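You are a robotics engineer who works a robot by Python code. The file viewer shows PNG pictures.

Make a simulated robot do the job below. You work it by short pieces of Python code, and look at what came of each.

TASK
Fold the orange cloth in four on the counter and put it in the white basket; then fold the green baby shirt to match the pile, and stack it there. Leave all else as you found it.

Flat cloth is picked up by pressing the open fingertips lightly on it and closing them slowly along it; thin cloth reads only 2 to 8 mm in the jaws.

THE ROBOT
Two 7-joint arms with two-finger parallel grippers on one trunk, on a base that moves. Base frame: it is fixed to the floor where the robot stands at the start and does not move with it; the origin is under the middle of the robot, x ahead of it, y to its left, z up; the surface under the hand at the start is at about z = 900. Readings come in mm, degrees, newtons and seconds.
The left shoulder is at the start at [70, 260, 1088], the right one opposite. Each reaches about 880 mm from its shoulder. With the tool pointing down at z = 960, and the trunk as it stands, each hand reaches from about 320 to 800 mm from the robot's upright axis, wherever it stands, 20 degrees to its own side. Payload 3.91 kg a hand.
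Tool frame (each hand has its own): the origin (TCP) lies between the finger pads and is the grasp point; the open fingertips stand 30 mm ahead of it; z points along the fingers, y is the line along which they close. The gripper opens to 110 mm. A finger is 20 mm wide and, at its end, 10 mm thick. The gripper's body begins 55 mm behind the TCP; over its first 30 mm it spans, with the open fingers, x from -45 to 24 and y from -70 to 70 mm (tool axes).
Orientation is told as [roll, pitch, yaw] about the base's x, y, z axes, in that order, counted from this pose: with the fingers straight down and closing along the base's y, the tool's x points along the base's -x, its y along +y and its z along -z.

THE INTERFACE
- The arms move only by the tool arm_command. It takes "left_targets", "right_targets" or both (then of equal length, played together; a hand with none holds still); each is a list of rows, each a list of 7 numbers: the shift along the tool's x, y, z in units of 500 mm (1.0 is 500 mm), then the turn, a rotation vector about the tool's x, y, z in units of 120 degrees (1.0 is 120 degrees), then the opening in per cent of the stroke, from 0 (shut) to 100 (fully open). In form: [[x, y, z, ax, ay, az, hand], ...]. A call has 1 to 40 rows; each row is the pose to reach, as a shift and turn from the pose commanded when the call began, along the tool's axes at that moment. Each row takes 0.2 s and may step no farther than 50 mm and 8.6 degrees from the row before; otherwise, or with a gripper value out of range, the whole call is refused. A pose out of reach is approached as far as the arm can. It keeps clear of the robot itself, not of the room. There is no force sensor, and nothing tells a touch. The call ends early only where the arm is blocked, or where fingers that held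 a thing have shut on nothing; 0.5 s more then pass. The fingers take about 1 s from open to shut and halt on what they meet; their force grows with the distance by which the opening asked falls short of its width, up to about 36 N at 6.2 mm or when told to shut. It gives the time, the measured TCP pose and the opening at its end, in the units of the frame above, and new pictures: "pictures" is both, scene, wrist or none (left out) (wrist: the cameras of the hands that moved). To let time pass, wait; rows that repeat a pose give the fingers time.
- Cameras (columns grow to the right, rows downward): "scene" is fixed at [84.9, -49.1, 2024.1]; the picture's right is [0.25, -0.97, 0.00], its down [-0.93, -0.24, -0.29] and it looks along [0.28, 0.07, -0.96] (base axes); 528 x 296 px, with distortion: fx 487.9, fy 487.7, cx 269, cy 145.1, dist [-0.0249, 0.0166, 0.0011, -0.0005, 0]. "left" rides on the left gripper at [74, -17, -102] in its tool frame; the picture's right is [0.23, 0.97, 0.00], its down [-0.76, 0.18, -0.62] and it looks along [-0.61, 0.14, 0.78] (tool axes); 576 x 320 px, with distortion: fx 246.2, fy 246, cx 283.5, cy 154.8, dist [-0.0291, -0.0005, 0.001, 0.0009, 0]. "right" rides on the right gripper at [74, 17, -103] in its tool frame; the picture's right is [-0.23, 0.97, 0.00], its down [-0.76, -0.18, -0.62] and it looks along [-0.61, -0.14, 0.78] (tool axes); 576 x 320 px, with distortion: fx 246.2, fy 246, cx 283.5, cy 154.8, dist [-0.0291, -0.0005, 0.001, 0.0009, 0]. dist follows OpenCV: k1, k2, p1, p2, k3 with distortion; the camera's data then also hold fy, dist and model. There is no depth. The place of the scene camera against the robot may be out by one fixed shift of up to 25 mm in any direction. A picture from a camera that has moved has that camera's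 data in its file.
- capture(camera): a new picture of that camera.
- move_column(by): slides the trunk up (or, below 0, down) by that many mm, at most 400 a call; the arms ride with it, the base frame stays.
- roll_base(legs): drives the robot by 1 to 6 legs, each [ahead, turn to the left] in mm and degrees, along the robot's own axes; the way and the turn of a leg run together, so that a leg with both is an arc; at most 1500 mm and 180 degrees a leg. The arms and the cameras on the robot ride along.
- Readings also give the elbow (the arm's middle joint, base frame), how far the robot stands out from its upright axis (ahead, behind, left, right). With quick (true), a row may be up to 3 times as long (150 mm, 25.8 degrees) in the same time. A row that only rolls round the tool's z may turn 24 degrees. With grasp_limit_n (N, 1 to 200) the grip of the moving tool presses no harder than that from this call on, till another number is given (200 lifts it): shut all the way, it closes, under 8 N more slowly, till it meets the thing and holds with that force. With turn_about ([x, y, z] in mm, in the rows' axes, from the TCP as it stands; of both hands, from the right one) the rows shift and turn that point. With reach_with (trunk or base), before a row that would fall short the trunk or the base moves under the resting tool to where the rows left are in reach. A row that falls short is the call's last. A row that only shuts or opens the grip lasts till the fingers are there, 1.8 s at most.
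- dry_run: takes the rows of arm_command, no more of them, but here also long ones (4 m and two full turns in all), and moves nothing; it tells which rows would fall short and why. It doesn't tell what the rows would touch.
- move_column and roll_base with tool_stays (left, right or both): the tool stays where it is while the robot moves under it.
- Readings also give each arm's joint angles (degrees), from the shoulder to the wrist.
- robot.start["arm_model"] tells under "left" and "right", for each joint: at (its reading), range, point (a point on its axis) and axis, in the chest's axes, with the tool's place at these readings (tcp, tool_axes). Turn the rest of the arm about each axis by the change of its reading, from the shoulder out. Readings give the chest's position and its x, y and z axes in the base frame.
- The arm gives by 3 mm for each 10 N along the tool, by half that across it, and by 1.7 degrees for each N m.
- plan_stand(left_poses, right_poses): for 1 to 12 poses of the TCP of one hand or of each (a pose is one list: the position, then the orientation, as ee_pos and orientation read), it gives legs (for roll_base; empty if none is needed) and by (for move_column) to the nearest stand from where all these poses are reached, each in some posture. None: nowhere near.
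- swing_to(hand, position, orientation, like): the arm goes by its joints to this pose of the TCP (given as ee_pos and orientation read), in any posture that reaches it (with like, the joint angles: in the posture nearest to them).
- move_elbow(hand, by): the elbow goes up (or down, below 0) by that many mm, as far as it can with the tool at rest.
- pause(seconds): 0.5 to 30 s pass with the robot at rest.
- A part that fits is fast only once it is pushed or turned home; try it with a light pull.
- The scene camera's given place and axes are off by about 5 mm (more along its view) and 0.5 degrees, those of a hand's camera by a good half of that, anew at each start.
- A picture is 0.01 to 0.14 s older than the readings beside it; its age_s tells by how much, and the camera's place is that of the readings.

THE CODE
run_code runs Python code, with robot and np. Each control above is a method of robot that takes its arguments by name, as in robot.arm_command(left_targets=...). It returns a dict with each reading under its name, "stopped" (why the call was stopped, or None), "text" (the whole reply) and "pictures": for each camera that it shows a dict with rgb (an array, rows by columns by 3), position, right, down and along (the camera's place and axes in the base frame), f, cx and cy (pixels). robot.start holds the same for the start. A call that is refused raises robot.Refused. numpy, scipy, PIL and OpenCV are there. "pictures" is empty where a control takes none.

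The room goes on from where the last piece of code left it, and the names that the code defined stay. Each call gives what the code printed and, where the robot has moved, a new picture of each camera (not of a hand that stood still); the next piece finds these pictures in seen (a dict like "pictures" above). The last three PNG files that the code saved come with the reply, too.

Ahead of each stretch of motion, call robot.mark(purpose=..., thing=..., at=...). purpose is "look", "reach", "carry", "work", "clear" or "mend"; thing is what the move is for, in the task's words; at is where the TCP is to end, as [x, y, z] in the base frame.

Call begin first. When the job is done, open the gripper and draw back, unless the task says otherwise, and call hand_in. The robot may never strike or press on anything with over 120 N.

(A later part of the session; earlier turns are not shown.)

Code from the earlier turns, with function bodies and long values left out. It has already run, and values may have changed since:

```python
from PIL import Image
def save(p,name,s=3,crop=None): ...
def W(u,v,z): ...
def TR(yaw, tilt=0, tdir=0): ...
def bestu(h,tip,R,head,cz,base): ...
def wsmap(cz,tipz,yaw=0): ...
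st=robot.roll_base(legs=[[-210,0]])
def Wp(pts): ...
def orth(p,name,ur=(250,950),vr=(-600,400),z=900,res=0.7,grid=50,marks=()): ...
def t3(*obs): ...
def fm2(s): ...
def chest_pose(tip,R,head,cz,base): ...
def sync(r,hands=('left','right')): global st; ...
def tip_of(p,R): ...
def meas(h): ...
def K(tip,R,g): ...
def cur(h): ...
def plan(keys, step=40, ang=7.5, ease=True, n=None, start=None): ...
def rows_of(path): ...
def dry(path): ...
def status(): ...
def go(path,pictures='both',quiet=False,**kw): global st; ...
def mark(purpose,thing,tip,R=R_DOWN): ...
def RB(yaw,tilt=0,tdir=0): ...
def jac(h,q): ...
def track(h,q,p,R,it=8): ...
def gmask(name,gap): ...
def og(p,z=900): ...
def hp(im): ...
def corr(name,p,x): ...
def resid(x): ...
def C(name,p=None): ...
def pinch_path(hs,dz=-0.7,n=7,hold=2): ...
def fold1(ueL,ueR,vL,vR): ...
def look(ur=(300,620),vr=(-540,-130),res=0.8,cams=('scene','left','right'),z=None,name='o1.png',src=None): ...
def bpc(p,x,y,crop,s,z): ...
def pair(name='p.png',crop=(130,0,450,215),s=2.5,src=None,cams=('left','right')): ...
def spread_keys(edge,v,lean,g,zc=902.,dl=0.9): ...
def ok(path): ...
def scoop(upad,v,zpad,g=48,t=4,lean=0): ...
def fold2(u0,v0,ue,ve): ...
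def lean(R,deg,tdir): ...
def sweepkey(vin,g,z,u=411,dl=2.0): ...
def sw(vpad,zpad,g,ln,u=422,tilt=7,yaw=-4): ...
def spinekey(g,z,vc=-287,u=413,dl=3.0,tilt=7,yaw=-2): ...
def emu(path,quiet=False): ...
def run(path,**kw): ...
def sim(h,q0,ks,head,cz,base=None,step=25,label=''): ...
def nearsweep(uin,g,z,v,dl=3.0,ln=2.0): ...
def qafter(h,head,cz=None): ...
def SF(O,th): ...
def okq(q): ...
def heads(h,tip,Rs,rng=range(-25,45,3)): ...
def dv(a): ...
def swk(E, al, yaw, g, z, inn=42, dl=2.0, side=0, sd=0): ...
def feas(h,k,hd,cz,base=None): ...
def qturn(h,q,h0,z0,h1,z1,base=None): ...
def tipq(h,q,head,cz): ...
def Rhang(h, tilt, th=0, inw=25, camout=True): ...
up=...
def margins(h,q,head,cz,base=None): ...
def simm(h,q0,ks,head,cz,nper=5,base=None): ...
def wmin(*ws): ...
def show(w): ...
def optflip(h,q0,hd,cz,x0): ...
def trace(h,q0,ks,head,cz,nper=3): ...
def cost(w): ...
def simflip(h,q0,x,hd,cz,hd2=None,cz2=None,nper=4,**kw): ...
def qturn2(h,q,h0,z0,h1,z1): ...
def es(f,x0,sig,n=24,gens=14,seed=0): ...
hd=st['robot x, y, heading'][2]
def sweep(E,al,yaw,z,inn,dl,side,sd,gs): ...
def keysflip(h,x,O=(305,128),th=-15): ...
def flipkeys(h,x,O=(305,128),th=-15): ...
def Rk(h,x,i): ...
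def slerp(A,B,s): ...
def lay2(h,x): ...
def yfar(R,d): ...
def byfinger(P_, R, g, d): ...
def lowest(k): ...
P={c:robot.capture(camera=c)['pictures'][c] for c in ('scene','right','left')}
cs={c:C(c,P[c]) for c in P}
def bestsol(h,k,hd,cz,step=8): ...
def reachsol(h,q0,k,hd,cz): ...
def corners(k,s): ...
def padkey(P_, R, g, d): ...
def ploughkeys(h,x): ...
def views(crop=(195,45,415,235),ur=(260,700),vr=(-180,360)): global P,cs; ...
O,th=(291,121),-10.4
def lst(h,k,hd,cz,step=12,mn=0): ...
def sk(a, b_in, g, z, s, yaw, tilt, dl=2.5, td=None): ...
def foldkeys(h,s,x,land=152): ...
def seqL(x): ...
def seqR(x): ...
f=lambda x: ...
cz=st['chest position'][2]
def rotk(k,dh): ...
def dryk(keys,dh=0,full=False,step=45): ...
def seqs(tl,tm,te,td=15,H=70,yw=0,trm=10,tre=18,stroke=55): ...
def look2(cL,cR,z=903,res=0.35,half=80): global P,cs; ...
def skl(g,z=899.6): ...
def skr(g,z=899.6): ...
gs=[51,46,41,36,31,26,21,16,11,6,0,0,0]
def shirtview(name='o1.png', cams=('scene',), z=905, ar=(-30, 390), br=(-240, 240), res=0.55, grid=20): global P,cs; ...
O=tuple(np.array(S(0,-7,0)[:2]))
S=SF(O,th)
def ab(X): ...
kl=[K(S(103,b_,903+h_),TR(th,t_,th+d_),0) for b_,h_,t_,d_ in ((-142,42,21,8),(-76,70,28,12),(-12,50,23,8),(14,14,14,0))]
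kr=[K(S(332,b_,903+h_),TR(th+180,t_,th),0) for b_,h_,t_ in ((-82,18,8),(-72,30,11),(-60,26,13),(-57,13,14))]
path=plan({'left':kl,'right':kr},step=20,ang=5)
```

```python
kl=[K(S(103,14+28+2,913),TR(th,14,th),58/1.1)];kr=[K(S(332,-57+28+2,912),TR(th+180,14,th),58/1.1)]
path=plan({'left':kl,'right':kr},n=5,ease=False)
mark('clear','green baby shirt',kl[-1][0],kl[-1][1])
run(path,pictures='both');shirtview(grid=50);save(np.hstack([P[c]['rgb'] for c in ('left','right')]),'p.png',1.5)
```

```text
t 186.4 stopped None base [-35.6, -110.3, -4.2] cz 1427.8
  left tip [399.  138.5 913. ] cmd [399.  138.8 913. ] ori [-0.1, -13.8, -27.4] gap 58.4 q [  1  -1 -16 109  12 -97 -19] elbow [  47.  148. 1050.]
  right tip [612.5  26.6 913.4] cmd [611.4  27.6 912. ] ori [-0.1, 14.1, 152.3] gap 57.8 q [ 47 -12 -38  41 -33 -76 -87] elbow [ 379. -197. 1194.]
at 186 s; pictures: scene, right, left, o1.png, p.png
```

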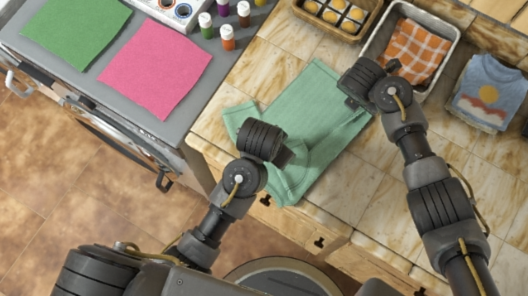

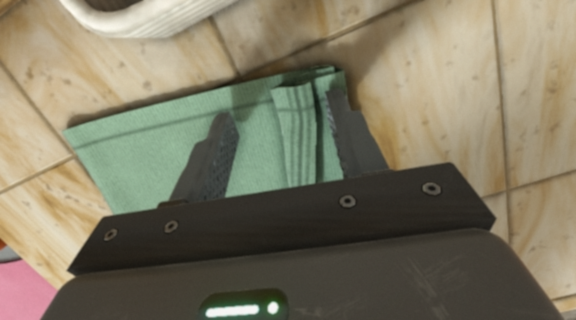

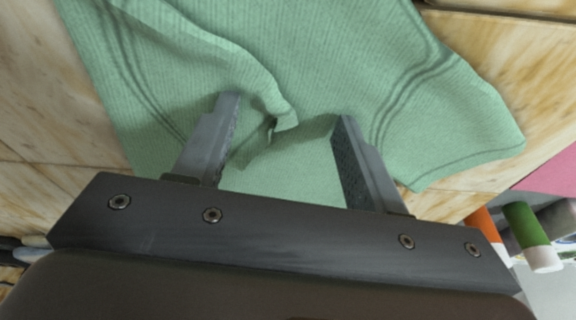

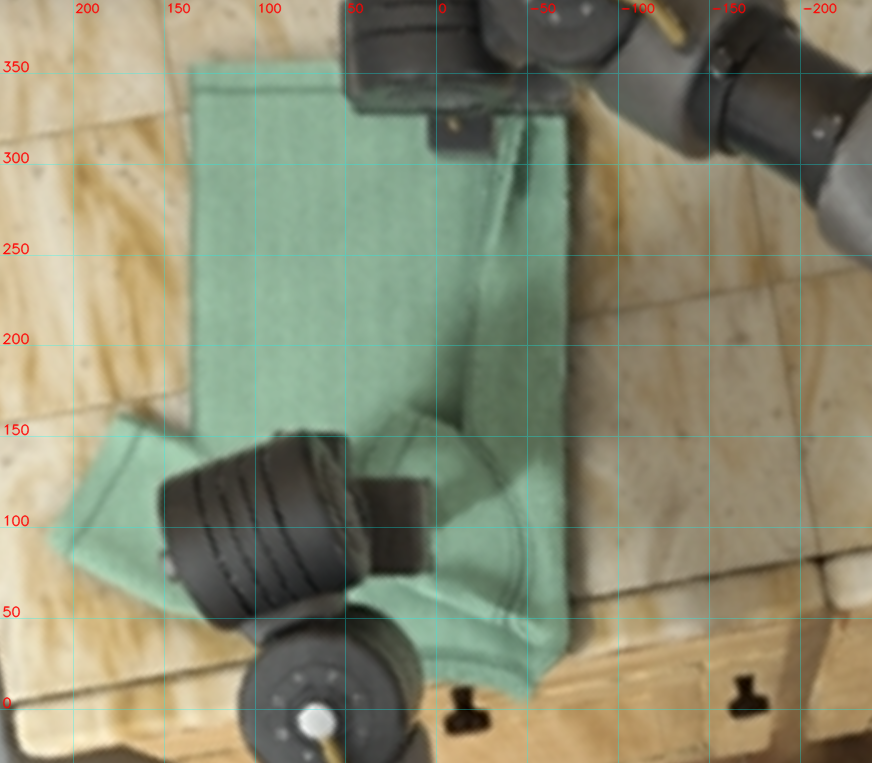

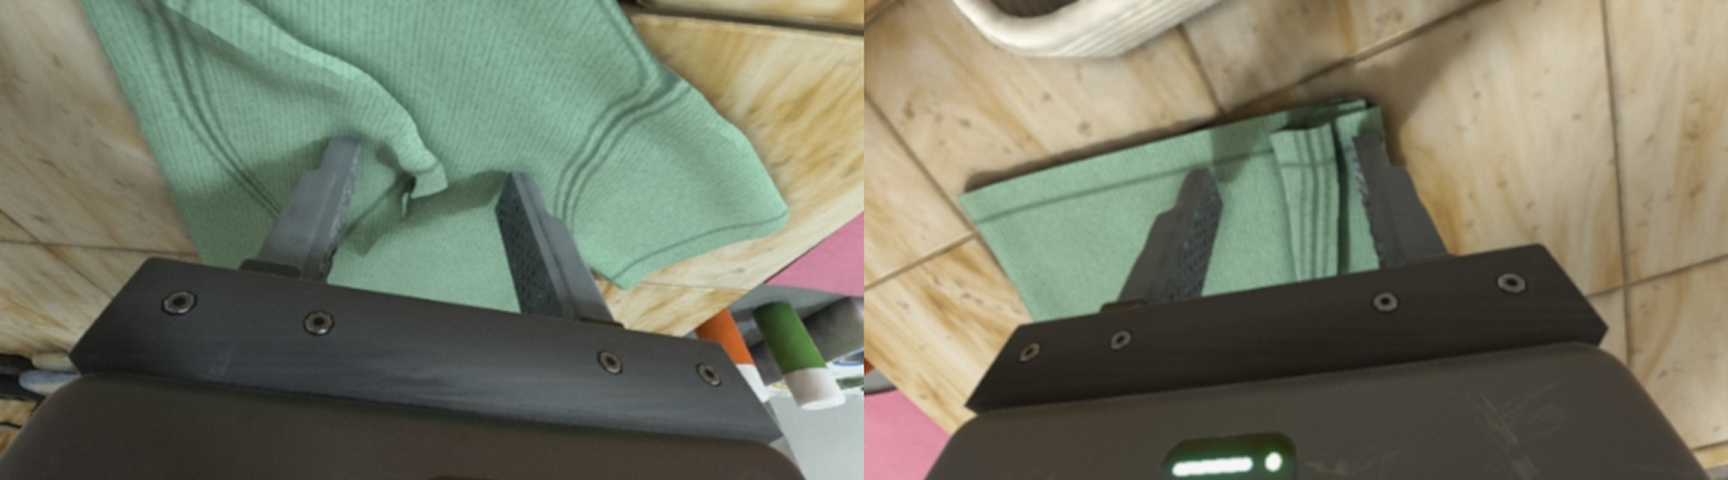

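```python
kl=[K(S(102,44+10,911),TR(th,14,th),58/1.1),K(S(101,44+38,911),TR(th,14,th),58/1.1),K(S(101,44+58,930),TR(th,19,th),58/1.1)]
kr=[K(S(332,-27+7,911),TR(th+180,14,th),52/1.1),K(S(332,-27+27,910.5),TR(th+180,16,th),42/1.1),K(S(330,-27+36,932),TR(th+180,20,th+20),42/1.1)]
path=plan({'left':kl,'right':kr},step=[9,12,14],ang=5)
emu(path);dry(path)
run(path,pictures='both');shirtview(grid=50);save(np.hstack([P[c]['rgb'] for c in ('left','right')]),'p.png',1.5)
```

```text
left OK elbow v min 117.0 end [  54.  117. 1052.] wrist v min 138.0 cab 311.0 cnt 141.0 err 0.0 margin 16.0 q end [  1.  -7.   0. 112.  11. -95. -35.]
right OK elbow v min -198.0 end [ 375. -198. 1189.] wrist v min -34.0 cab 178.0 cnt 186.0 err 0.0 margin 7.0 q end [ 46. -12. -43.  47. -29. -72. -85.]
dry 7 rows: every row is in reach
t 188.3 stopped None base [-35.6, -110.3, -4.2] cz 1427.8
  left tip [407.  195.9 929.5] cmd [407.5 196.2 930. ] ori [-0.3, -18.9, -27.5] gap 58.4 q [  1  -7   1 112  11 -95 -36] elbow [  55.  115. 1053.]
  right tip [616.9  61.8 932.6] cmd [615.9  63.4 932. ] ori [-7.0, 18.9, 151.1] gap 42.6 q [ 46 -11 -44  47 -30 -72 -85] elbow [ 376. -199. 1188.]
at 188 s; pictures: scene, right, left, o1.png, p.png
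```

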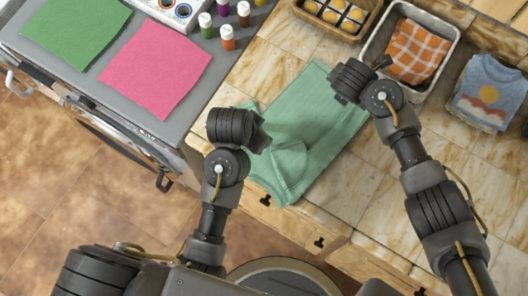

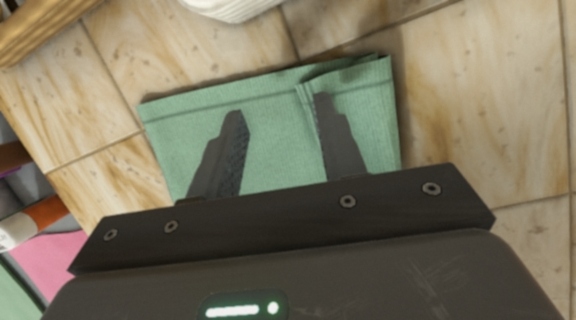

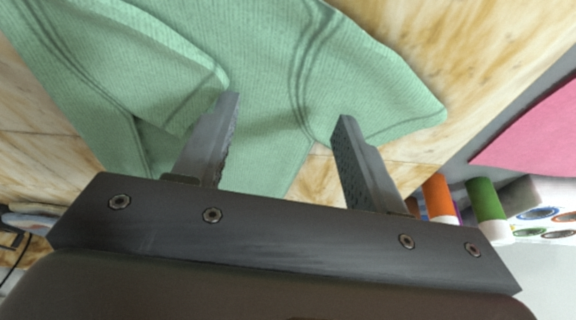

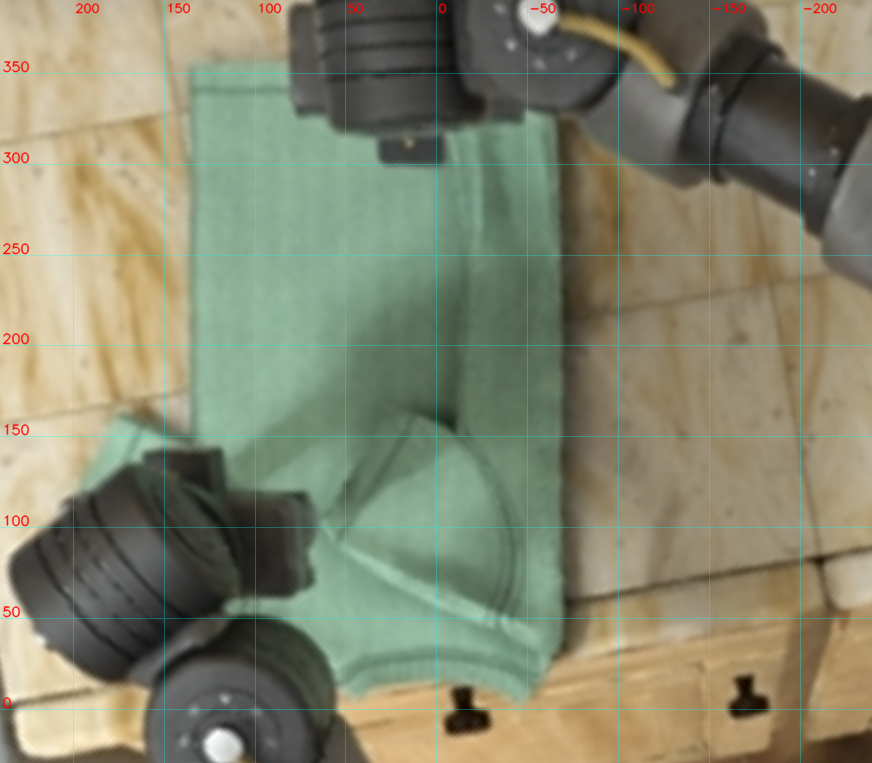

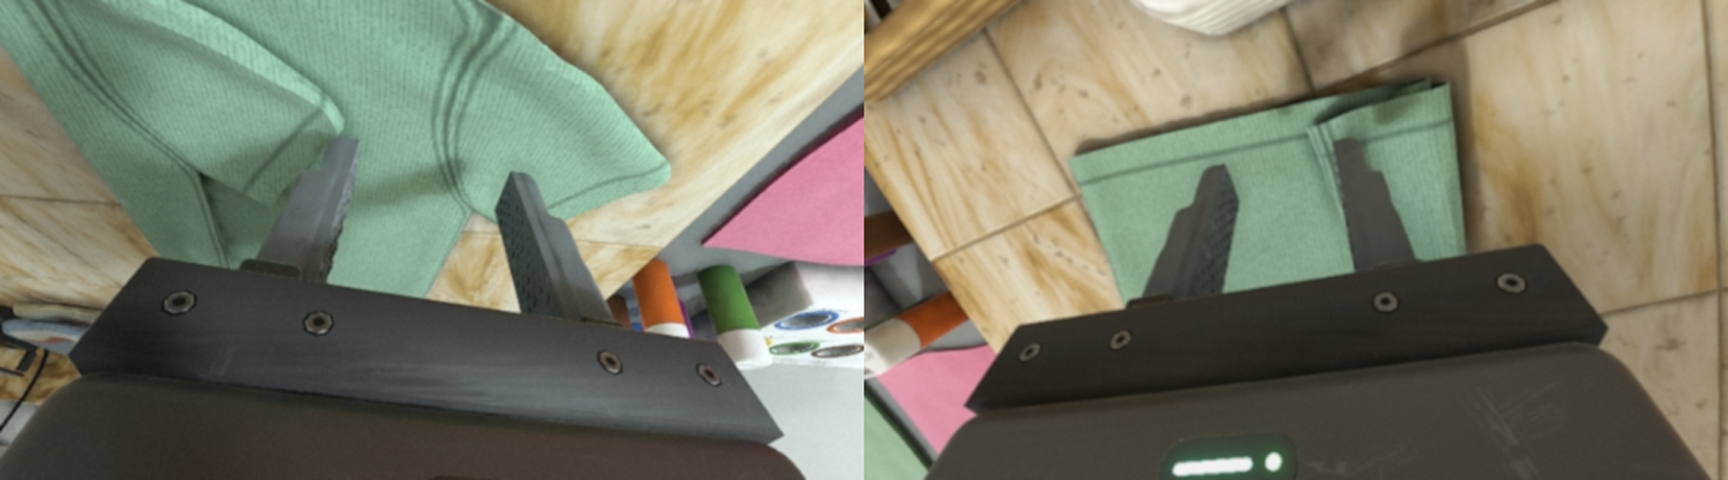

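```python
O=tuple(np.array(S(0,2,0)[:2]));S=SF(O,th)
def leftflap(tr=12,ar=330,tl=8,tm=26,te=14,yr=0,td=-5):
    kl0=sk(104,168,56,899.6,1,th,tl);kl1=sk(104,168,5,899.6,1,th,tl)
    kr0=sk(ar,91,54,899.6,1,th+180+yr,tr,td=th+yr);kr1=sk(ar,91,5,899.6,1,th+180+yr,tr,td=th+yr)
    L=[cur('left'),K(kl0[0]+[0,-10,28],TR(th,14,th),51),kl0,kl1]+[K(S(103,b_,903+h_),TR(th,t_,th+d_),0) for b_,h_,t_,d_ in ((150,42,(tl+tm)/2+3,td/2),(80,72,tm,td),(10,52,tm-3,td),(-17,16,te,0))]+[K(S(103,-47,915),TR(th,te,th),52),K(S(102,-78,913),TR(th,te,th),44),K(S(102,-84,935),TR(th,te+6,th),44)]
    R=[cur('right'),K(kr0[0]+[-6,-10,28],TR(th+180,tr+4,th+10),50),kr0,kr1]+[K(S(ar,b_,903+h_),TR(th+180+yr,t_,th+yr),0) for b_,h_,t_ in ((88,18,tr),(76,30,tr),(64,26,tr),(60,13,tr))]+[K(S(ar,30,912),TR(th+180,tr,th),52),K(S(ar,4,911),TR(th+180,tr,th),38),K(S(ar,0,934),TR(th+180,tr+4,th),38)]
    return {'left':L,'right':R}
for dh in (14,18,22,26):
    for tr,yr in ((10,0),(16,0),(16,15)):
        print(dh,tr,yr,dryk(leftflap(tr=tr,yr=yr),dh,step=30))
```

```text
14 10 0 [26] right hand would fall short: row 11, 12, 13, 14 (row 11: the arm is stretched; short by 10.0 mm and 2.0 degrees)
14 16 0 [26] right hand would fall short: row 11, 12, 13 (row 11: the arm is stretched; short by 4.0 mm and 1.0 degrees)
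14 16 15 [28] right hand would fall short: row 12, 13 (row 12: the arm is stretched; short by 8.0 mm and 3.0 degrees)
18 10 0 [29] left hand would fall short: row 8, 9, 10, 11, 12, 13, 14, 15, 16, 17, 18, 19, 20, 21, 22, 23 (row 8: the arm would meet the robot's body; short by 13.0 mm and 3.0 degrees)
right hand would fall short: row 14, 15 (row 14: the arm is stretched; short by 14.0 mm and 2.0 degrees)
18 16 0 [29] left hand would fall short: row 8, 9, 10, 11, 12, 13, 14, 15, 16, 17, 18, 19, 20, 21, 22, 23 (row 8: the arm would meet the robot's body; short by 13.0 mm and 3.0 degrees)
right hand would fall short: row 14 (row 14: the arm is stretched; short by 7.0 mm and 1.0 degrees)
18 16 15 [31] left hand would fall short: row 7, 8, 9, 10, 11, 12, 13, 14, 15, 16, 17, 18, 19, 20, 21, 22, 23, 24 (row 7: the arm would meet the robot's body; short by 4.0 mm and 1.0 degrees)
22 10 0 [32] left hand would fall short: row 8, 9, 10, 11, 12, 13, 14, 15, 16, 17, 18, 19, 20, 21, 22, 23, 24, 25, 26, 27, 28, 29, 30, 31, 32 (row 8: the arm would meet the robot's body; short by 6.0 mm and 1.0 degrees; the last pose is in reach with the trunk moved by -50.0 mm)
22 16 0 [32] left hand would fall short: row 8, 9, 10, 11, 12, 13, 14, 15, 16, 17, 18, 19, 20, 21, 22, 23, 24, 25, 26, 27, 28, 29, 30, 31, 32 (row 8: the arm would meet the robot's body; short by 6.0 mm and 1.0 degrees; the last pose is in reach with the trunk moved by -50.0 mm)
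22 16 15 [35] left hand would fall short: row 8, 9, 10, 11, 12, 13, 14, 15, 16, 17, 18, 19, 20, 21, 22, 23, 24, 25, 26, 27, 28, 29, 30, 31, 32, 33, 34, 35 (row 8: the arm would meet the robot's body; short by 4.0 mm and 1.0 degrees; the last pose is in reach with the trunk moved by -50.0 mm)
26 10 0 [35] left hand would fall short: row 9, 10, 11, 12, 13, 14, 15, 16, 17, 18, 19, 20, 21, 22, 23, 24, 25, 26, 27, 28, 29, 30, 31, 32, 33, 34, 35 (row 9: the arm would meet the robot's body; short by 11.0 mm and 2.0 degrees; the last pose is in reach with the trunk moved by -350.0 mm)
26 16 0 [35] left hand would fall short: row 9, 10, 11, 12, 13, 14, 15, 16, 17, 18, 19, 20, 21, 22, 23, 24, 25, 26, 27, 28, 29, 30, 31, 32, 33, 34, 35 (row 9: the arm would meet the robot's body; short by 11.0 mm and 2.0 degrees; the last pose is in reach with the trunk moved by -350.0 mm)
26 16 15 [38] left hand would fall short: row 9, 10, 11, 12, 13, 14, 15, 16, 17, 18, 19, 20, 21, 22, 23, 24, 25, 26, 27, 28, 29, 30, 31, 32, 33, 34, 35, 36, 37, 38 (row 9: the arm would meet the robot's body; short by 8.0 mm and 1.0 degrees; the last pose is in reach with the trunk moved by -350.0 mm)
at 188 s; pictures: scene
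```

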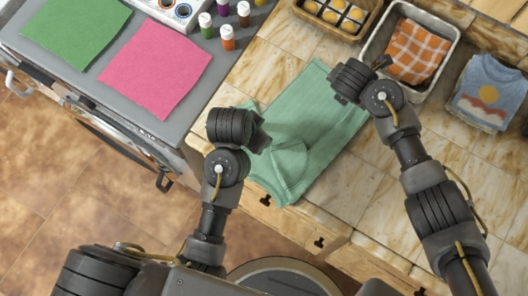

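```python
def ride(k,dh): return rotk(k,-dh)
for dh in (16,19,22):
    for tr,ar,td in ((14,326,-5),(14,326,15),(10,322,15)):
        k=leftflap(tr=tr,ar=ar,td=td);k['left'][0]=ride(cur('left'),dh*0.5);k['left'][0]=K(k['left'][0][0]*.5+ride(cur('left'),dh)[0]*.5,k['left'][0][1],51)
        print(dh,tr,ar,td,dryk(k,dh,step=30))
k=leftflap(tr=14,ar=326,td=15)
trace('left',np.array(st['left_joint angles']),k['left'][1:],hd+19,cz);trace('right',qafter('right',hd+19),k['right'][1:],hd+19,cz);
```

```text
16 14 326 -5 [28] left hand would fall short: row 16, 17, 18, 19, 20, 21, 22, 23, 24, 25, 26, 27, 28 (row 16: the arm would meet the robot's body; short by 28.0 mm and 6.0 degrees)
right hand would fall short: row 13, 14 (row 13: the arm is stretched; short by 14.0 mm and 3.0 degrees)
16 14 326 15 [28] right hand would fall short: row 13, 14 (row 13: the arm is stretched; short by 14.0 mm and 3.0 degrees)
16 10 322 15 [28] right hand would fall short: row 13, 14 (row 13: the arm is stretched; short by 18.0 mm and 3.0 degrees)
19 14 326 -5 [29] left hand would fall short: row 13, 14, 15, 16, 17, 18, 19, 20, 21, 22, 23, 24, 25, 26, 27, 28, 29 (row 13: the arm would meet the robot's body; short by 21.0 mm and 2.0 degrees)
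19 14 326 15 [30] left hand would fall short: row 13, 14, 15, 16, 17, 18, 19, 20, 21, 22, 23, 24, 25, 26, 27, 28, 29, 30 (row 13: the arm would meet the robot's body; short by 9.0 mm and 1.0 degrees)
right hand would fall short: row 15 (row 15: the arm is stretched; short by 5.0 mm and 1.0 degrees)
19 10 322 15 [30] left hand would fall short: row 13, 14, 15, 16, 17, 18, 19, 20, 21, 22, 23, 24, 25, 26, 27, 28, 29, 30 (row 13: the arm would meet the robot's body; short by 9.0 mm and 1.0 degrees)
right hand would fall short: row 15 (row 15: the arm is stretched; short by 8.0 mm and 1.0 degrees)
22 14 326 -5 [31] left hand would fall short: row 14, 15, 16, 17, 18, 19, 20, 21, 22, 23, 24, 25, 26, 27, 28, 29, 30, 31 (row 14: the arm would meet the robot's body; short by 31.0 mm and 2.0 degrees; the last pose is in reach with the trunk moved by -50.0 mm)
22 14 326 15 [31] left hand would fall short: row 14, 15, 16, 17, 18, 19, 20, 21, 22, 27, 28, 29, 30, 31 (row 14: the arm would meet the robot's body; short by 31.0 mm and 2.0 degrees; the last pose is in reach with the trunk moved by -50.0 mm)
22 10 322 15 [31] left hand would fall short: row 14, 15, 16, 17, 18, 19, 20, 21, 22, 27, 28, 29, 30, 31 (row 14: the arm would meet the robot's body; short by 31.0 mm and 2.0 degrees; the last pose is in reach with the trunk moved by -50.0 mm)
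   left [428. 280. 929.] [ 21. -10.  -7.  83.   5. -94. -38.] elbow [  95.  165. 1091.] J2:-0 cam:6 err:15 J6:19
   left [428. 290. 901.] [ 25. -10.  -7.  73.   6. -93. -38.] elbow [ 114.  182. 1103.] J2:-0 cam:8 err:15 J6:21
   left [423. 265. 901.] [ 23. -11.  -7.  75.   6. -95. -37.] elbow [ 110.  167. 1099.] J2:-1 cam:7 err:15 J6:20
   left [418. 245. 945.] [ 14. -10. -12.  94.   6. -92. -36.] elbow [  62.  141. 1075.] J2:-1 cam:7 err:15 J6:20
   left [406. 176. 975.] [ 10.  -4. -31. 106.  11. -91. -21.] elbow [  20.  157. 1062.] J2:-0 cam:10 err:15 J6:23
   left [393. 107. 955.] [ 12.  -1. -47. 104.  14. -92.  -8.] elbow [  22.  172. 1063.] J2:7 cam:10 err:15 J6:23
   left [388.  81. 919.] [ 10.  -8. -41.  95.  13. -94. -13.] elbow [  36.  127. 1066.] J2:2 cam:8 err:15 J6:21
   left [383.  51. 915.] [ 10.  -8. -46.  95.  14. -93.  -9.] elbow [  34.  125. 1066.] J2:2 cam:8 err:15 J6:21
   left [376.  21. 913.] [ 10.  -8. -52.  94.  15. -93.  -4.] elbow [  35.  122. 1066.] J2:2 cam:9 err:15 J6:22
   left [375.  15. 935.] [ 10.  -5. -55. 101.  16. -91.  -2.] elbow [  22.  133. 1062.] J2:2 cam:9 err:15 J6:22
   right [626. 163. 930.] [ 48.  -5. -35.  43. -28. -76. -81.] elbow [ 421. -102. 1196.] J2:11 err:15 cam:17 J4:28
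   right [632. 173. 902.] [  57.  -16.  -27.   12.   -1.  -67. -109.] elbow [ 404.  -36. 1254.] err:-14 J4:-5 J2:1 cam:27
   right [628. 149. 902.] [  52.  -12.  -29.   23.   -3.  -73. -108.] elbow [ 406.  -59. 1225.] J4:-0 J2:2 err:15 cam:32
   right [627. 144. 921.] [  44.   -7.  -27.   44.   -5.  -82. -108.] elbow [ 400. -100. 1179.] J2:5 J4:12 err:15 cam:31
   right [624. 132. 933.] [  42.   -6.  -26.   52.   -5.  -87. -108.] elbow [ 398. -115. 1166.] J2:8 err:15 J6:28 J4:30
   right [622. 120. 929.] [  40.   -5.  -26.   55.   -6.  -88. -108.] elbow [ 395. -127. 1156.] J2:9 err:15 J6:27 cam:32
   right [622. 116. 916.] [  39.   -4.  -26.   54.   -5.  -86. -108.] elbow [ 393. -129. 1153.] J2:9 err:15 J6:28 cam:32
   right [616.  87. 912.] [  34.   -1.  -25.   63.   -6.  -89. -109.] elbow [ 385. -158. 1132.] J2:10 err:15 J6:26 cam:32
   right [611.  61. 911.] [  31.    1.  -23.   69.   -7.  -91. -110.] elbow [ 376. -180. 1117.] J2:12 err:15 J6:24 cnt:29
   right [611.  57. 934.] [  30.    3.  -28.   76.   -6.  -94. -107.] elbow [ 380. -193. 1115.] J2:13 err:15 J6:21 cnt:29
at 188 s; pictures: scene
```

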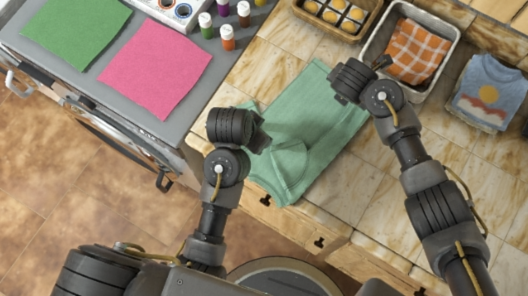

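```python
def leftflap(tr=14,ar=310,tl=8,tm=26,te=14,yl=12,td=20,dlr=2.0,dll=2.0):
    kl0=sk(104,168,56,899.6,1,th+yl,tl,dl=dll,td=th+yl);kl1=sk(104,168,5,899.6,1,th+yl,tl,dl=dll/2,td=th+yl)
    kr0=sk(ar,91,54,899.6,1,th+180,tr,dl=dlr);kr1=sk(ar,91,5,899.6,1,th+180,tr,dl=dlr/2)
    L=[None,K(kl0[0]+[0,0,28],TR(th+yl,14,th+20),51),kl0,kl1]+[K(S(103,b_,903+h_),TR(th+y_,t_,th+d_),0) for b_,h_,t_,d_,y_ in ((150,42,(tl+tm)/2+3,td,yl*.5),(80,72,tm,td,0),(10,52,tm-3,td,0),(-17,16,te,td/2,0))]+[K(S(103,-47,915),TR(th,te,th+5),52),K(S(102,-78,913),TR(th,te,th),44),K(S(102,-84,935),TR(th,te+6,th+10),44)]
    R=[cur('right'),K(kr0[0]+[-6,-10,28],TR(th+180,tr+4,th+10),50),kr0,kr1]+[K(S(ar,b_,903+h_),TR(th+180,t_,th),0) for b_,h_,t_ in ((88,18,tr),(76,30,tr),(64,26,tr),(60,13,tr))]+[K(S(ar,30,912),TR(th+180,tr,th),52),K(S(ar+15,4,911),TR(th+180,tr,th),38),K(S(ar+15,0,934),TR(th+180,tr+4,th),38)]
    return {'left':L,'right':R}
for dh in (16,18,20):
    for ar,dz in ((312,0),(322,25)):
        k=leftflap(ar=ar);k['left'][0]=ride(cur('left'),dh)
        k={h:[up(x,dz) for x in k[h]] for h in k}
        print(dh,ar,dz,dryk(k,dh,step=30))
k=leftflap();trace('left',np.array(st['left_joint angles']),k['left'][1:],hd+18,cz);trace('right',qafter('right',hd+18),k['right'][1:4],hd+18,cz);
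```

```text
16 312 0 [27] right hand would fall short: row 13 (row 13: the arm is stretched; short by 9.0 mm and 2.0 degrees)
16 322 25 [27] right hand would fall short: row 13 (row 13: the arm is stretched; short by 5.0 mm and 1.0 degrees)
18 312 0 ok
18 322 25 ok
20 312 0 [29] left hand would fall short: row 27, 28 (row 27: the arm would meet the robot's body; short by 21.0 mm and 1.0 degrees)
20 322 25 [29] left hand would fall short: row 27, 28 (row 27: the arm would meet the robot's body; short by 9.0 mm and 0.0 degrees)
   left [428. 290. 929.] [ 20.  -6. -13.  85.  10. -92. -25.] elbow [  87.  182. 1086.] J2:4 cam:7 err:15 J6:20
   left [428. 290. 901.] [ 24.  -8. -10.  75.   9. -93. -26.] elbow [ 110.  184. 1098.] J2:3 cam:9 err:15 J6:22
   left [423. 265. 901.] [ 22.  -9. -10.  77.  10. -95. -26.] elbow [ 105.  171. 1094.] J2:1 cam:7 err:15 J6:20
   left [418. 245. 945.] [ 14.  -5. -20.  96.  10. -91. -24.] elbow [  52.  165. 1071.] J2:1 cam:8 err:15 J6:21
   left [406. 176. 975.] [ 12.   0. -36. 107.  11. -91. -15.] elbow [  22.  181. 1063.] J2:5 cam:11 err:15 J6:24
   left [393. 107. 955.] [ 14.   2. -51. 105.  13. -93.  -3.] elbow [  29.  190. 1066.] cam:9 J2:11 err:15 J6:22
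   left [388.  81. 919.] [ 12.  -5. -45.  96.  12. -95.  -8.] elbow [  39.  143. 1066.] J2:5 cam:7 err:15 J6:20
   left [383.  51. 915.] [ 11.  -6. -48.  95.  13. -94.  -5.] elbow [  37.  134. 1065.] J2:4 cam:8 err:15 J6:21
   left [376.  21. 913.] [ 10.  -7. -51.  95.  14. -93.  -3.] elbow [  36.  125. 1065.] J2:3 cam:8 err:15 J6:21
   left [375.  15. 935.] [ 14.  -2. -61. 101.  16. -92.   5.] elbow [  38.  159. 1066.] J2:3 cam:9 err:15 J6:22
   right [610. 166. 930.] [ 47.  -6. -36.  44. -28. -78. -80.] elbow [ 411. -103. 1193.] J2:9 err:15 cam:17 J6:29
   right [616. 176. 902.] [  60.  -20.  -24.    3.    3.  -61. -112.] elbow [ 396.  -22. 1277.] J4:-12 err:-5 J2:-3 cam:25
   right [612. 152. 902.] [ 65. -23.  15. 144.  26. 115. 172.] elbow [ 405.  -14. 1307.] err:-3856 wall:-97 J3:-27 cab:-19
at 188 s; pictures: scene
```

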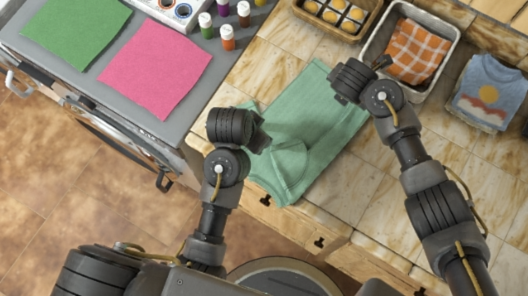

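```python
def leftflap(tr=14,ar=322,tl=9,tm=27,te=15,yl=15,td=25,dlr=2.0,dll=2.0):
    kl0=sk(104,168,56,899.6,1,th+yl,tl,dl=dll,td=th+yl);kl1=sk(104,168,5,899.6,1,th+yl,tl,dl=dll/2,td=th+yl)
    kr0=sk(ar,91,52,899.6,1,th+180,tr,dl=dlr);kr1=sk(ar,91,5,899.6,1,th+180,tr,dl=dlr/2)
    L=[None,K(kl0[0]+[0,0,28],TR(th+yl,15,th+25),51),kl0,kl1]+[K(S(103,b_,903+h_),TR(th+y_,t_,th+d_),0) for b_,h_,t_,d_,y_ in ((150,42,(tl+tm)/2+3,td,yl),(80,72,tm,td,yl),(10,52,tm-3,td,yl),(-17,16,te,yl,yl))]+[K(S(103,-45,915),TR(th+yl,te,th+yl),48),K(S(102,-68,913),TR(th+yl,te,th+yl),30),K(S(102,-72,935),TR(th+yl,te+6,th+td),30)]
    R=[cur('right'),K(kr0[0]+[-6,-10,28],TR(th+180,tr+4,th+10),50),kr0,kr1]+[K(S(ar,b_,903+h_),TR(th+180,t_,th),0) for b_,h_,t_ in ((88,18,tr),(76,30,tr),(64,26,tr),(60,13,tr))]+[K(S(ar,30,912),TR(th+180,tr,th),52),K(S(ar+8,4,911),TR(th+180,tr,th),38),K(S(ar+8,0,934),TR(th+180,tr+4,th),38)]
    return {'left':L,'right':R}
for dh in (20,22,24):
    for dz in (0,25,45):
        k=leftflap();k['left'][0]=ride(cur('left'),dh)
        q,w=simm('right',qafter('right',hd+dh,cz-dz),k['right'][1:3],hd+dh,cz-dz,8)
        k={h:[up(x,dz) for x in k[h]] for h in k}
        print(dh,dz,'J4',q[3].round(),dryk(k,dh,step=30))
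```

```text
20 0 J4 11.0 ok
20 25 J4 24.0 ok
20 45 J4 31.0 [29] left hand would fall short: row 8, 9, 10, 11, 12, 13, 14, 15, 16, 17, 18, 19, 20, 21, 22, 23, 24, 25, 26, 27, 28, 29 (row 8: the arm would meet the robot's body; short by 4.0 mm and 0.0 degrees)
22 0 J4 21.0 [30] left hand would fall short: row 28, 29 (row 28: the arm would meet the robot's body; short by 15.0 mm and 0.0 degrees)
22 25 J4 32.0 [30] left hand would fall short: row 19, 20, 21, 22, 23, 24, 25, 26, 27, 28, 29, 30 (row 19: the arm would meet the robot's body; short by 9.0 mm and 2.0 degrees)
22 45 J4 37.0 [30] left hand would fall short: row 8, 9, 10, 11, 12, 13, 14, 15, 16, 17, 18, 19, 20, 21, 22, 23, 24, 25, 26, 27, 28, 29, 30 (row 8: the arm would meet the robot's body; short by 4.0 mm and 0.0 degrees; the last pose is in reach with the trunk moved by -250.0 mm)
24 0 J4 30.0 [31] left hand would fall short: row 28, 29, 30 (row 28: the arm would meet the robot's body; short by 15.0 mm and 3.0 degrees)
24 25 J4 38.0 [31] left hand would fall short: row 21, 22, 23, 24, 25, 26, 27, 28, 29, 30, 31 (row 21: the arm would meet the robot's body; short by 9.0 mm and 2.0 degrees; the last pose is in reach with the trunk moved by -300.0 mm)
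24 45 J4 42.0 [31] left hand would fall short: row 9, 10, 11, 12, 13, 14, 15, 16, 17, 18, 19, 20, 21, 22, 23, 24, 25, 26, 27, 28, 29, 30, 31 (row 9: the arm would meet the robot's body; short by 4.0 mm and 0.0 degrees; the last pose is in reach with the trunk moved by -300.0 mm)
at 188 s; pictures: scene
```

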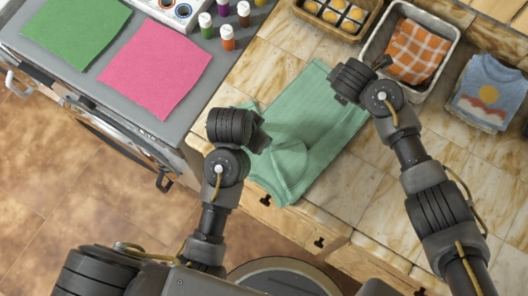

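```python
k=leftflap()
mark('reach','green baby shirt',k['left'][2][0],k['left'][2][1])
run(plan({'left':[k['left'][1]]},step=30),pictures=None)
q=qafter('left',hd+22.5);print(q.round(),show(margins('left',q,hd+22.5,cz)));q=qafter('right',hd+22.5);print(q.round(),show(margins('right',q,hd+22.5,cz)))
print(dryk({'left':[cur('left')],'right':[cur('right')]},22.5))
```

```text
t 190.0 stopped None base [-35.6, -110.3, -4.2] cz 1427.8
  left tip [428.3 290.1 929.3] cmd [427.8 290.1 929.2] ori [2.5, -14.6, -13.0] gap 55.4 q [  8   2   2 103  14 -97 -24] elbow [  90.  184. 1058.]
  right tip [616.8  62.  933.1] cmd [615.9  63.4 932. ] ori [-7.0, 18.9, 151.2] gap 42.6 q [ 46 -12 -44  47 -30 -72 -85] elbow [ 376. -199. 1189.]
[ 23.  -8. -18.  81.  10. -90. -21.] J2:2 cam:12 J6:25 cnt:35
[ 27.   7. -17.  80. -41. -89. -79.] cam:17 J2:18 J6:26 cnt:27
ok
at 190 s; pictures: scene, left
```

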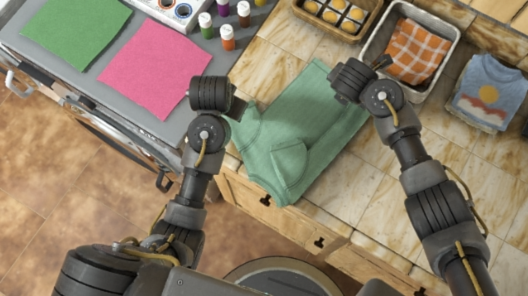

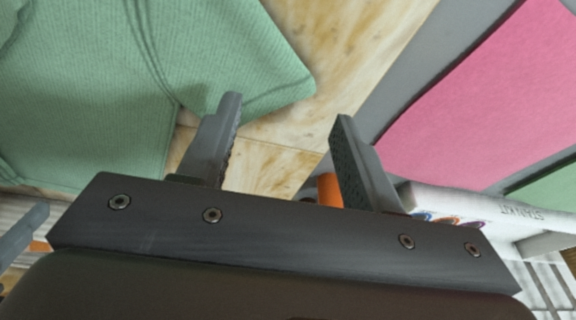

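```python
mark('reach','green baby shirt',k['right'][2][0],k['right'][2][1])
r=robot.roll_base(legs=[[0,22]],tool_stays='both');sync(r);status();hd=st['robot x, y, heading'][2];cz=st['chest position'][2];BASE=np.array(st['chest position'][:2])
run(plan({'right':[k['right'][1]]},step=30),pictures='wrist')
shirtview('o2.png',('left',),z=904,ar=(30,190),br=(100,260),res=0.3)
a=np.array(Image.open('o2.png'))
shirtview('o2.png',('right',),z=904,ar=(240,400),br=(20,180),res=0.3)
Image.fromarray(np.hstack([a,np.array(Image.open('o2.png'))])).save('o2.png')
shirtview(grid=50)
```

```text
t 194.1 stopped None base [-35.2, -112.1, 17.8] cz 1427.3
  left tip [428.4 289.9 929.1] cmd [428.4 289.9 929.1] ori [2.5, -14.6, -12.7] gap 55.4 q [ 22  -8 -18  81   9 -90 -20] elbow [  82.  183. 1093.]
  right tip [616.8  62.  932.8] cmd [616.8  62.  932.8] ori [-7.4, 18.9, 151.4] gap 42.6 q [ 27   7 -17  80 -40 -89 -80] elbow [ 389. -204. 1107.]
t 195.6 stopped None base [-35.2, -112.2, 17.8] cz 1427.3
  left tip [428.2 289.8 929.2] cmd [428.4 289.9 929.1] ori [2.5, -14.6, -12.7] gap 55.4 q [ 22  -8 -18  81   9 -90 -20] elbow [  81.  183. 1093.]
  right tip [621.2 162.9 930.5] cmd [621.9 163.  930. ] ori [-3.3, 17.6, 152.3] gap 53.8 q [ 44  -1 -31  51 -31 -81 -78] elbow [ 423. -108. 1176.]
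at 196 s; pictures: scene, right, o2.png, o1.png
```

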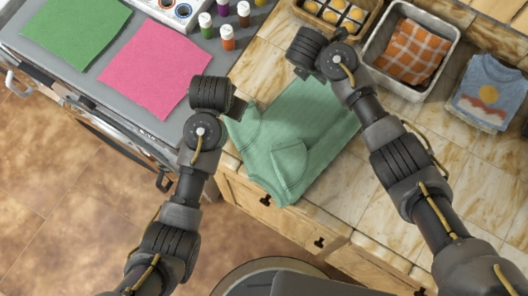

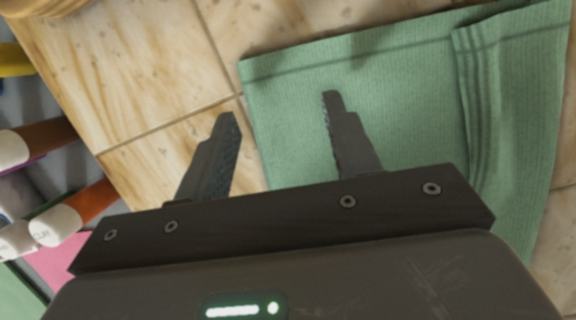

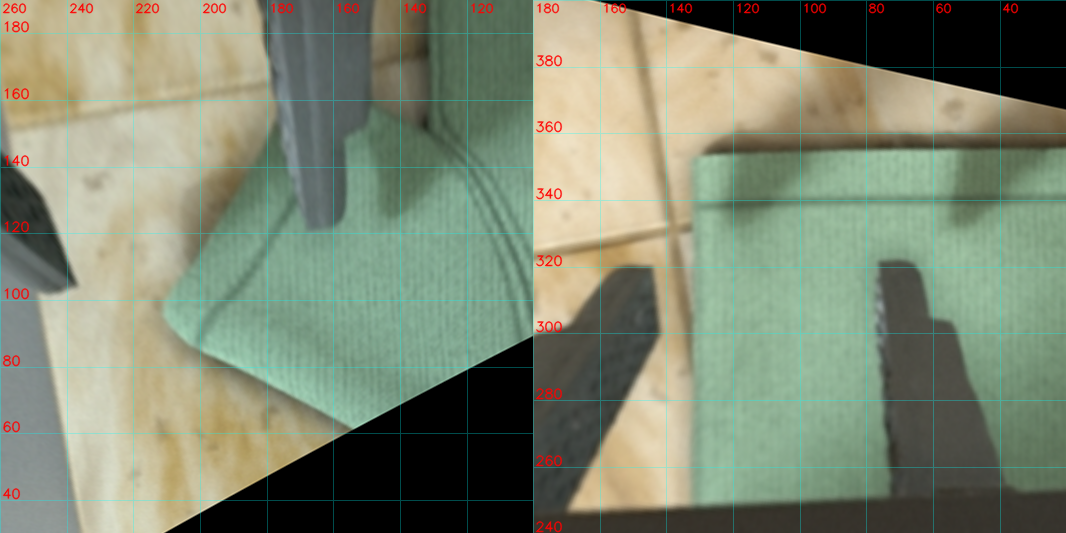

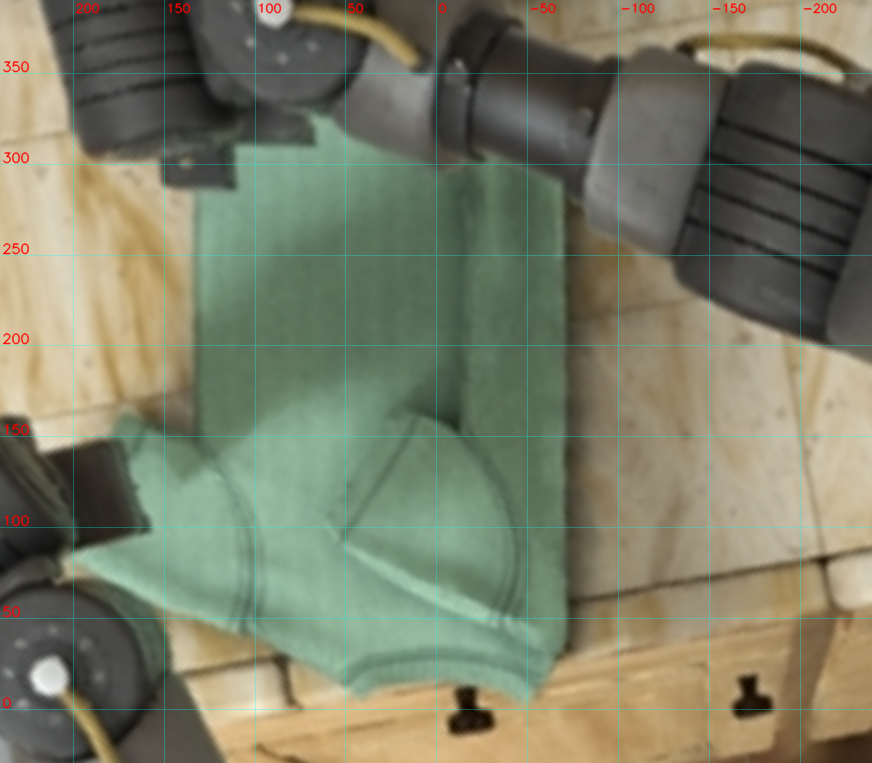

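```python
def skl(g,z=899.7): return swk(S(100,208,0)[:2],th+105,th+15,max(g,5),z+1.6,inn=43,dl=2.2,side=9,sd=th+15)
def skr(g,z=899.7): return sk(323,89,max(g,5),z,1,th+180,14,dl=2.2)
gs=[50,45,40,35,30,25,20,15,10,5,0,0,0]
p1=plan({'left':[up(skl(55),9),skl(55)],'right':[up(skr(55),9),skr(55)]},step=[12,5],ease=False)
p2={'left':[K(*skl(g,899.5)[:2],g/1.1) for g in gs],'right':[K(*skr(g,899.5)[:2],g/1.1) for g in gs]}
path={h:p1[h]+p2[h] for h in p1};emu(path);dry(path)
run(p1,pictures='wrist');pair()
```

```text
left OK elbow v min 165.0 end [ 104.  165. 1104.] wrist v min 241.0 cab 282.0 cnt 148.0 err 0.0 margin 10.0 q end [ 24. -13. -12.  72.   8. -91. -22.]
right OK elbow v min -84.0 end [ 430.  -76. 1209.] wrist v min 101.0 cab 165.0 cnt 180.0 err 0.0 margin 15.0 q end [ 51.  -5. -31.  32. -29. -77. -83.]
dry 17 rows: every row is in reach
t 196.9 stopped None base [-35.2, -112.2, 17.8] cz 1427.5
  left tip [427.2 286.8 902.8] cmd [427.2 287.2 901.3] ori [-1.9, -9.0, -12.2] gap 55.4 q [ 25 -11 -13  72   8 -90 -22] elbow [ 103.  180. 1105.]
  right tip [629.  172.2 903.5] cmd [628.8 172.4 902.1] ori [2.1, 14.3, 153.3] gap 53.5 q [ 54  -8 -32  22 -22 -70 -87] elbow [ 427.  -51. 1232.]
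at 197 s; pictures: scene, right, left, p.png
```

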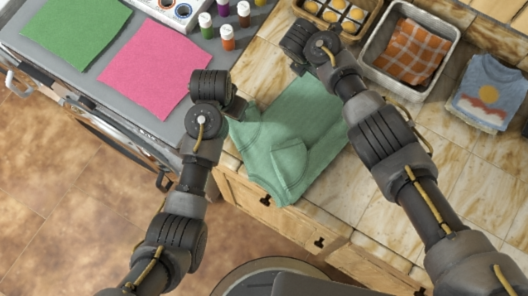

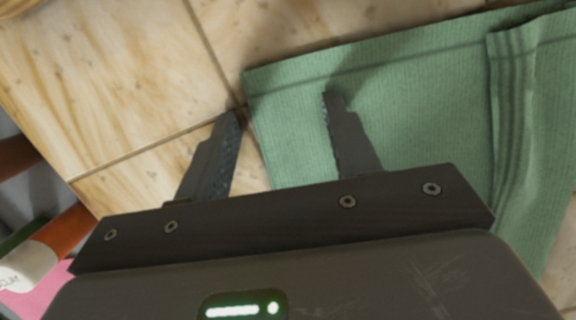

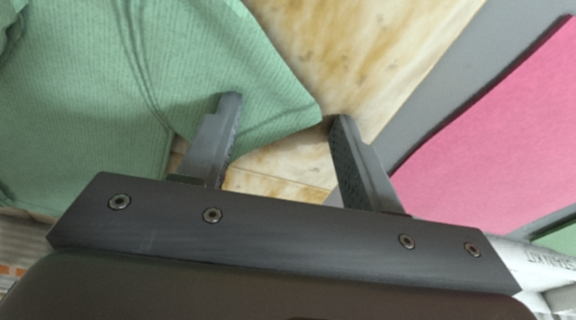

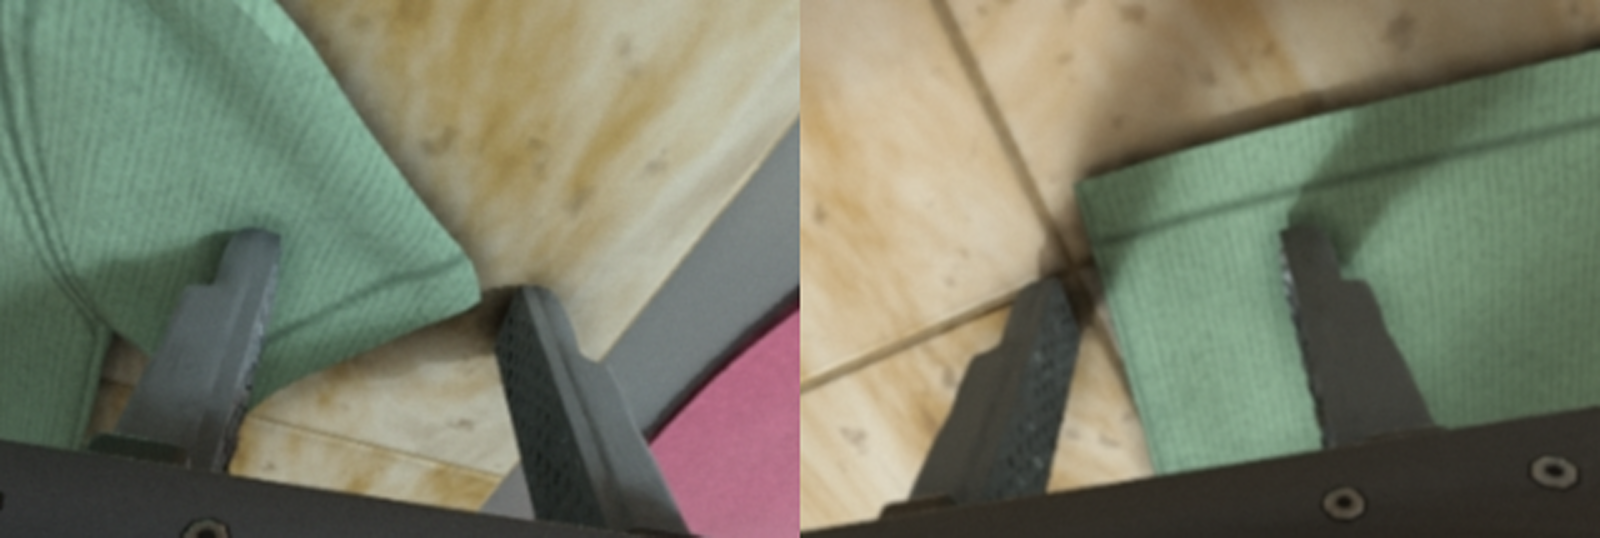

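```python
run(p2,pictures='both');pair();shirtview(grid=50);print(ab(cur('left')[0]),ab(cur('right')[0]))
```

```text
t 201.4 stopped None base [-35.2, -112.1, 17.8] cz 1427.1
  left tip [429.5 261.7 903.3] cmd [429.3 262.2 901.1] ori [-4.8, -9.2, -11.6] gap 3.0 q [ 25 -11  -5  71 -28 -91   7] elbow [ 105.  181. 1106.]
  right tip [623.7 147.6 904. ] cmd [624.3 147.8 901.9] ori [4.6, 14.1, 153.7] gap 3.6 q [ 50  -5 -31  33 -29 -77 -82] elbow [ 430.  -77. 1208.]
[110.5 168.9 901.1] [323.   91.5 901.9]
at 201 s; pictures: scene, right, left, p.png, o1.png
```

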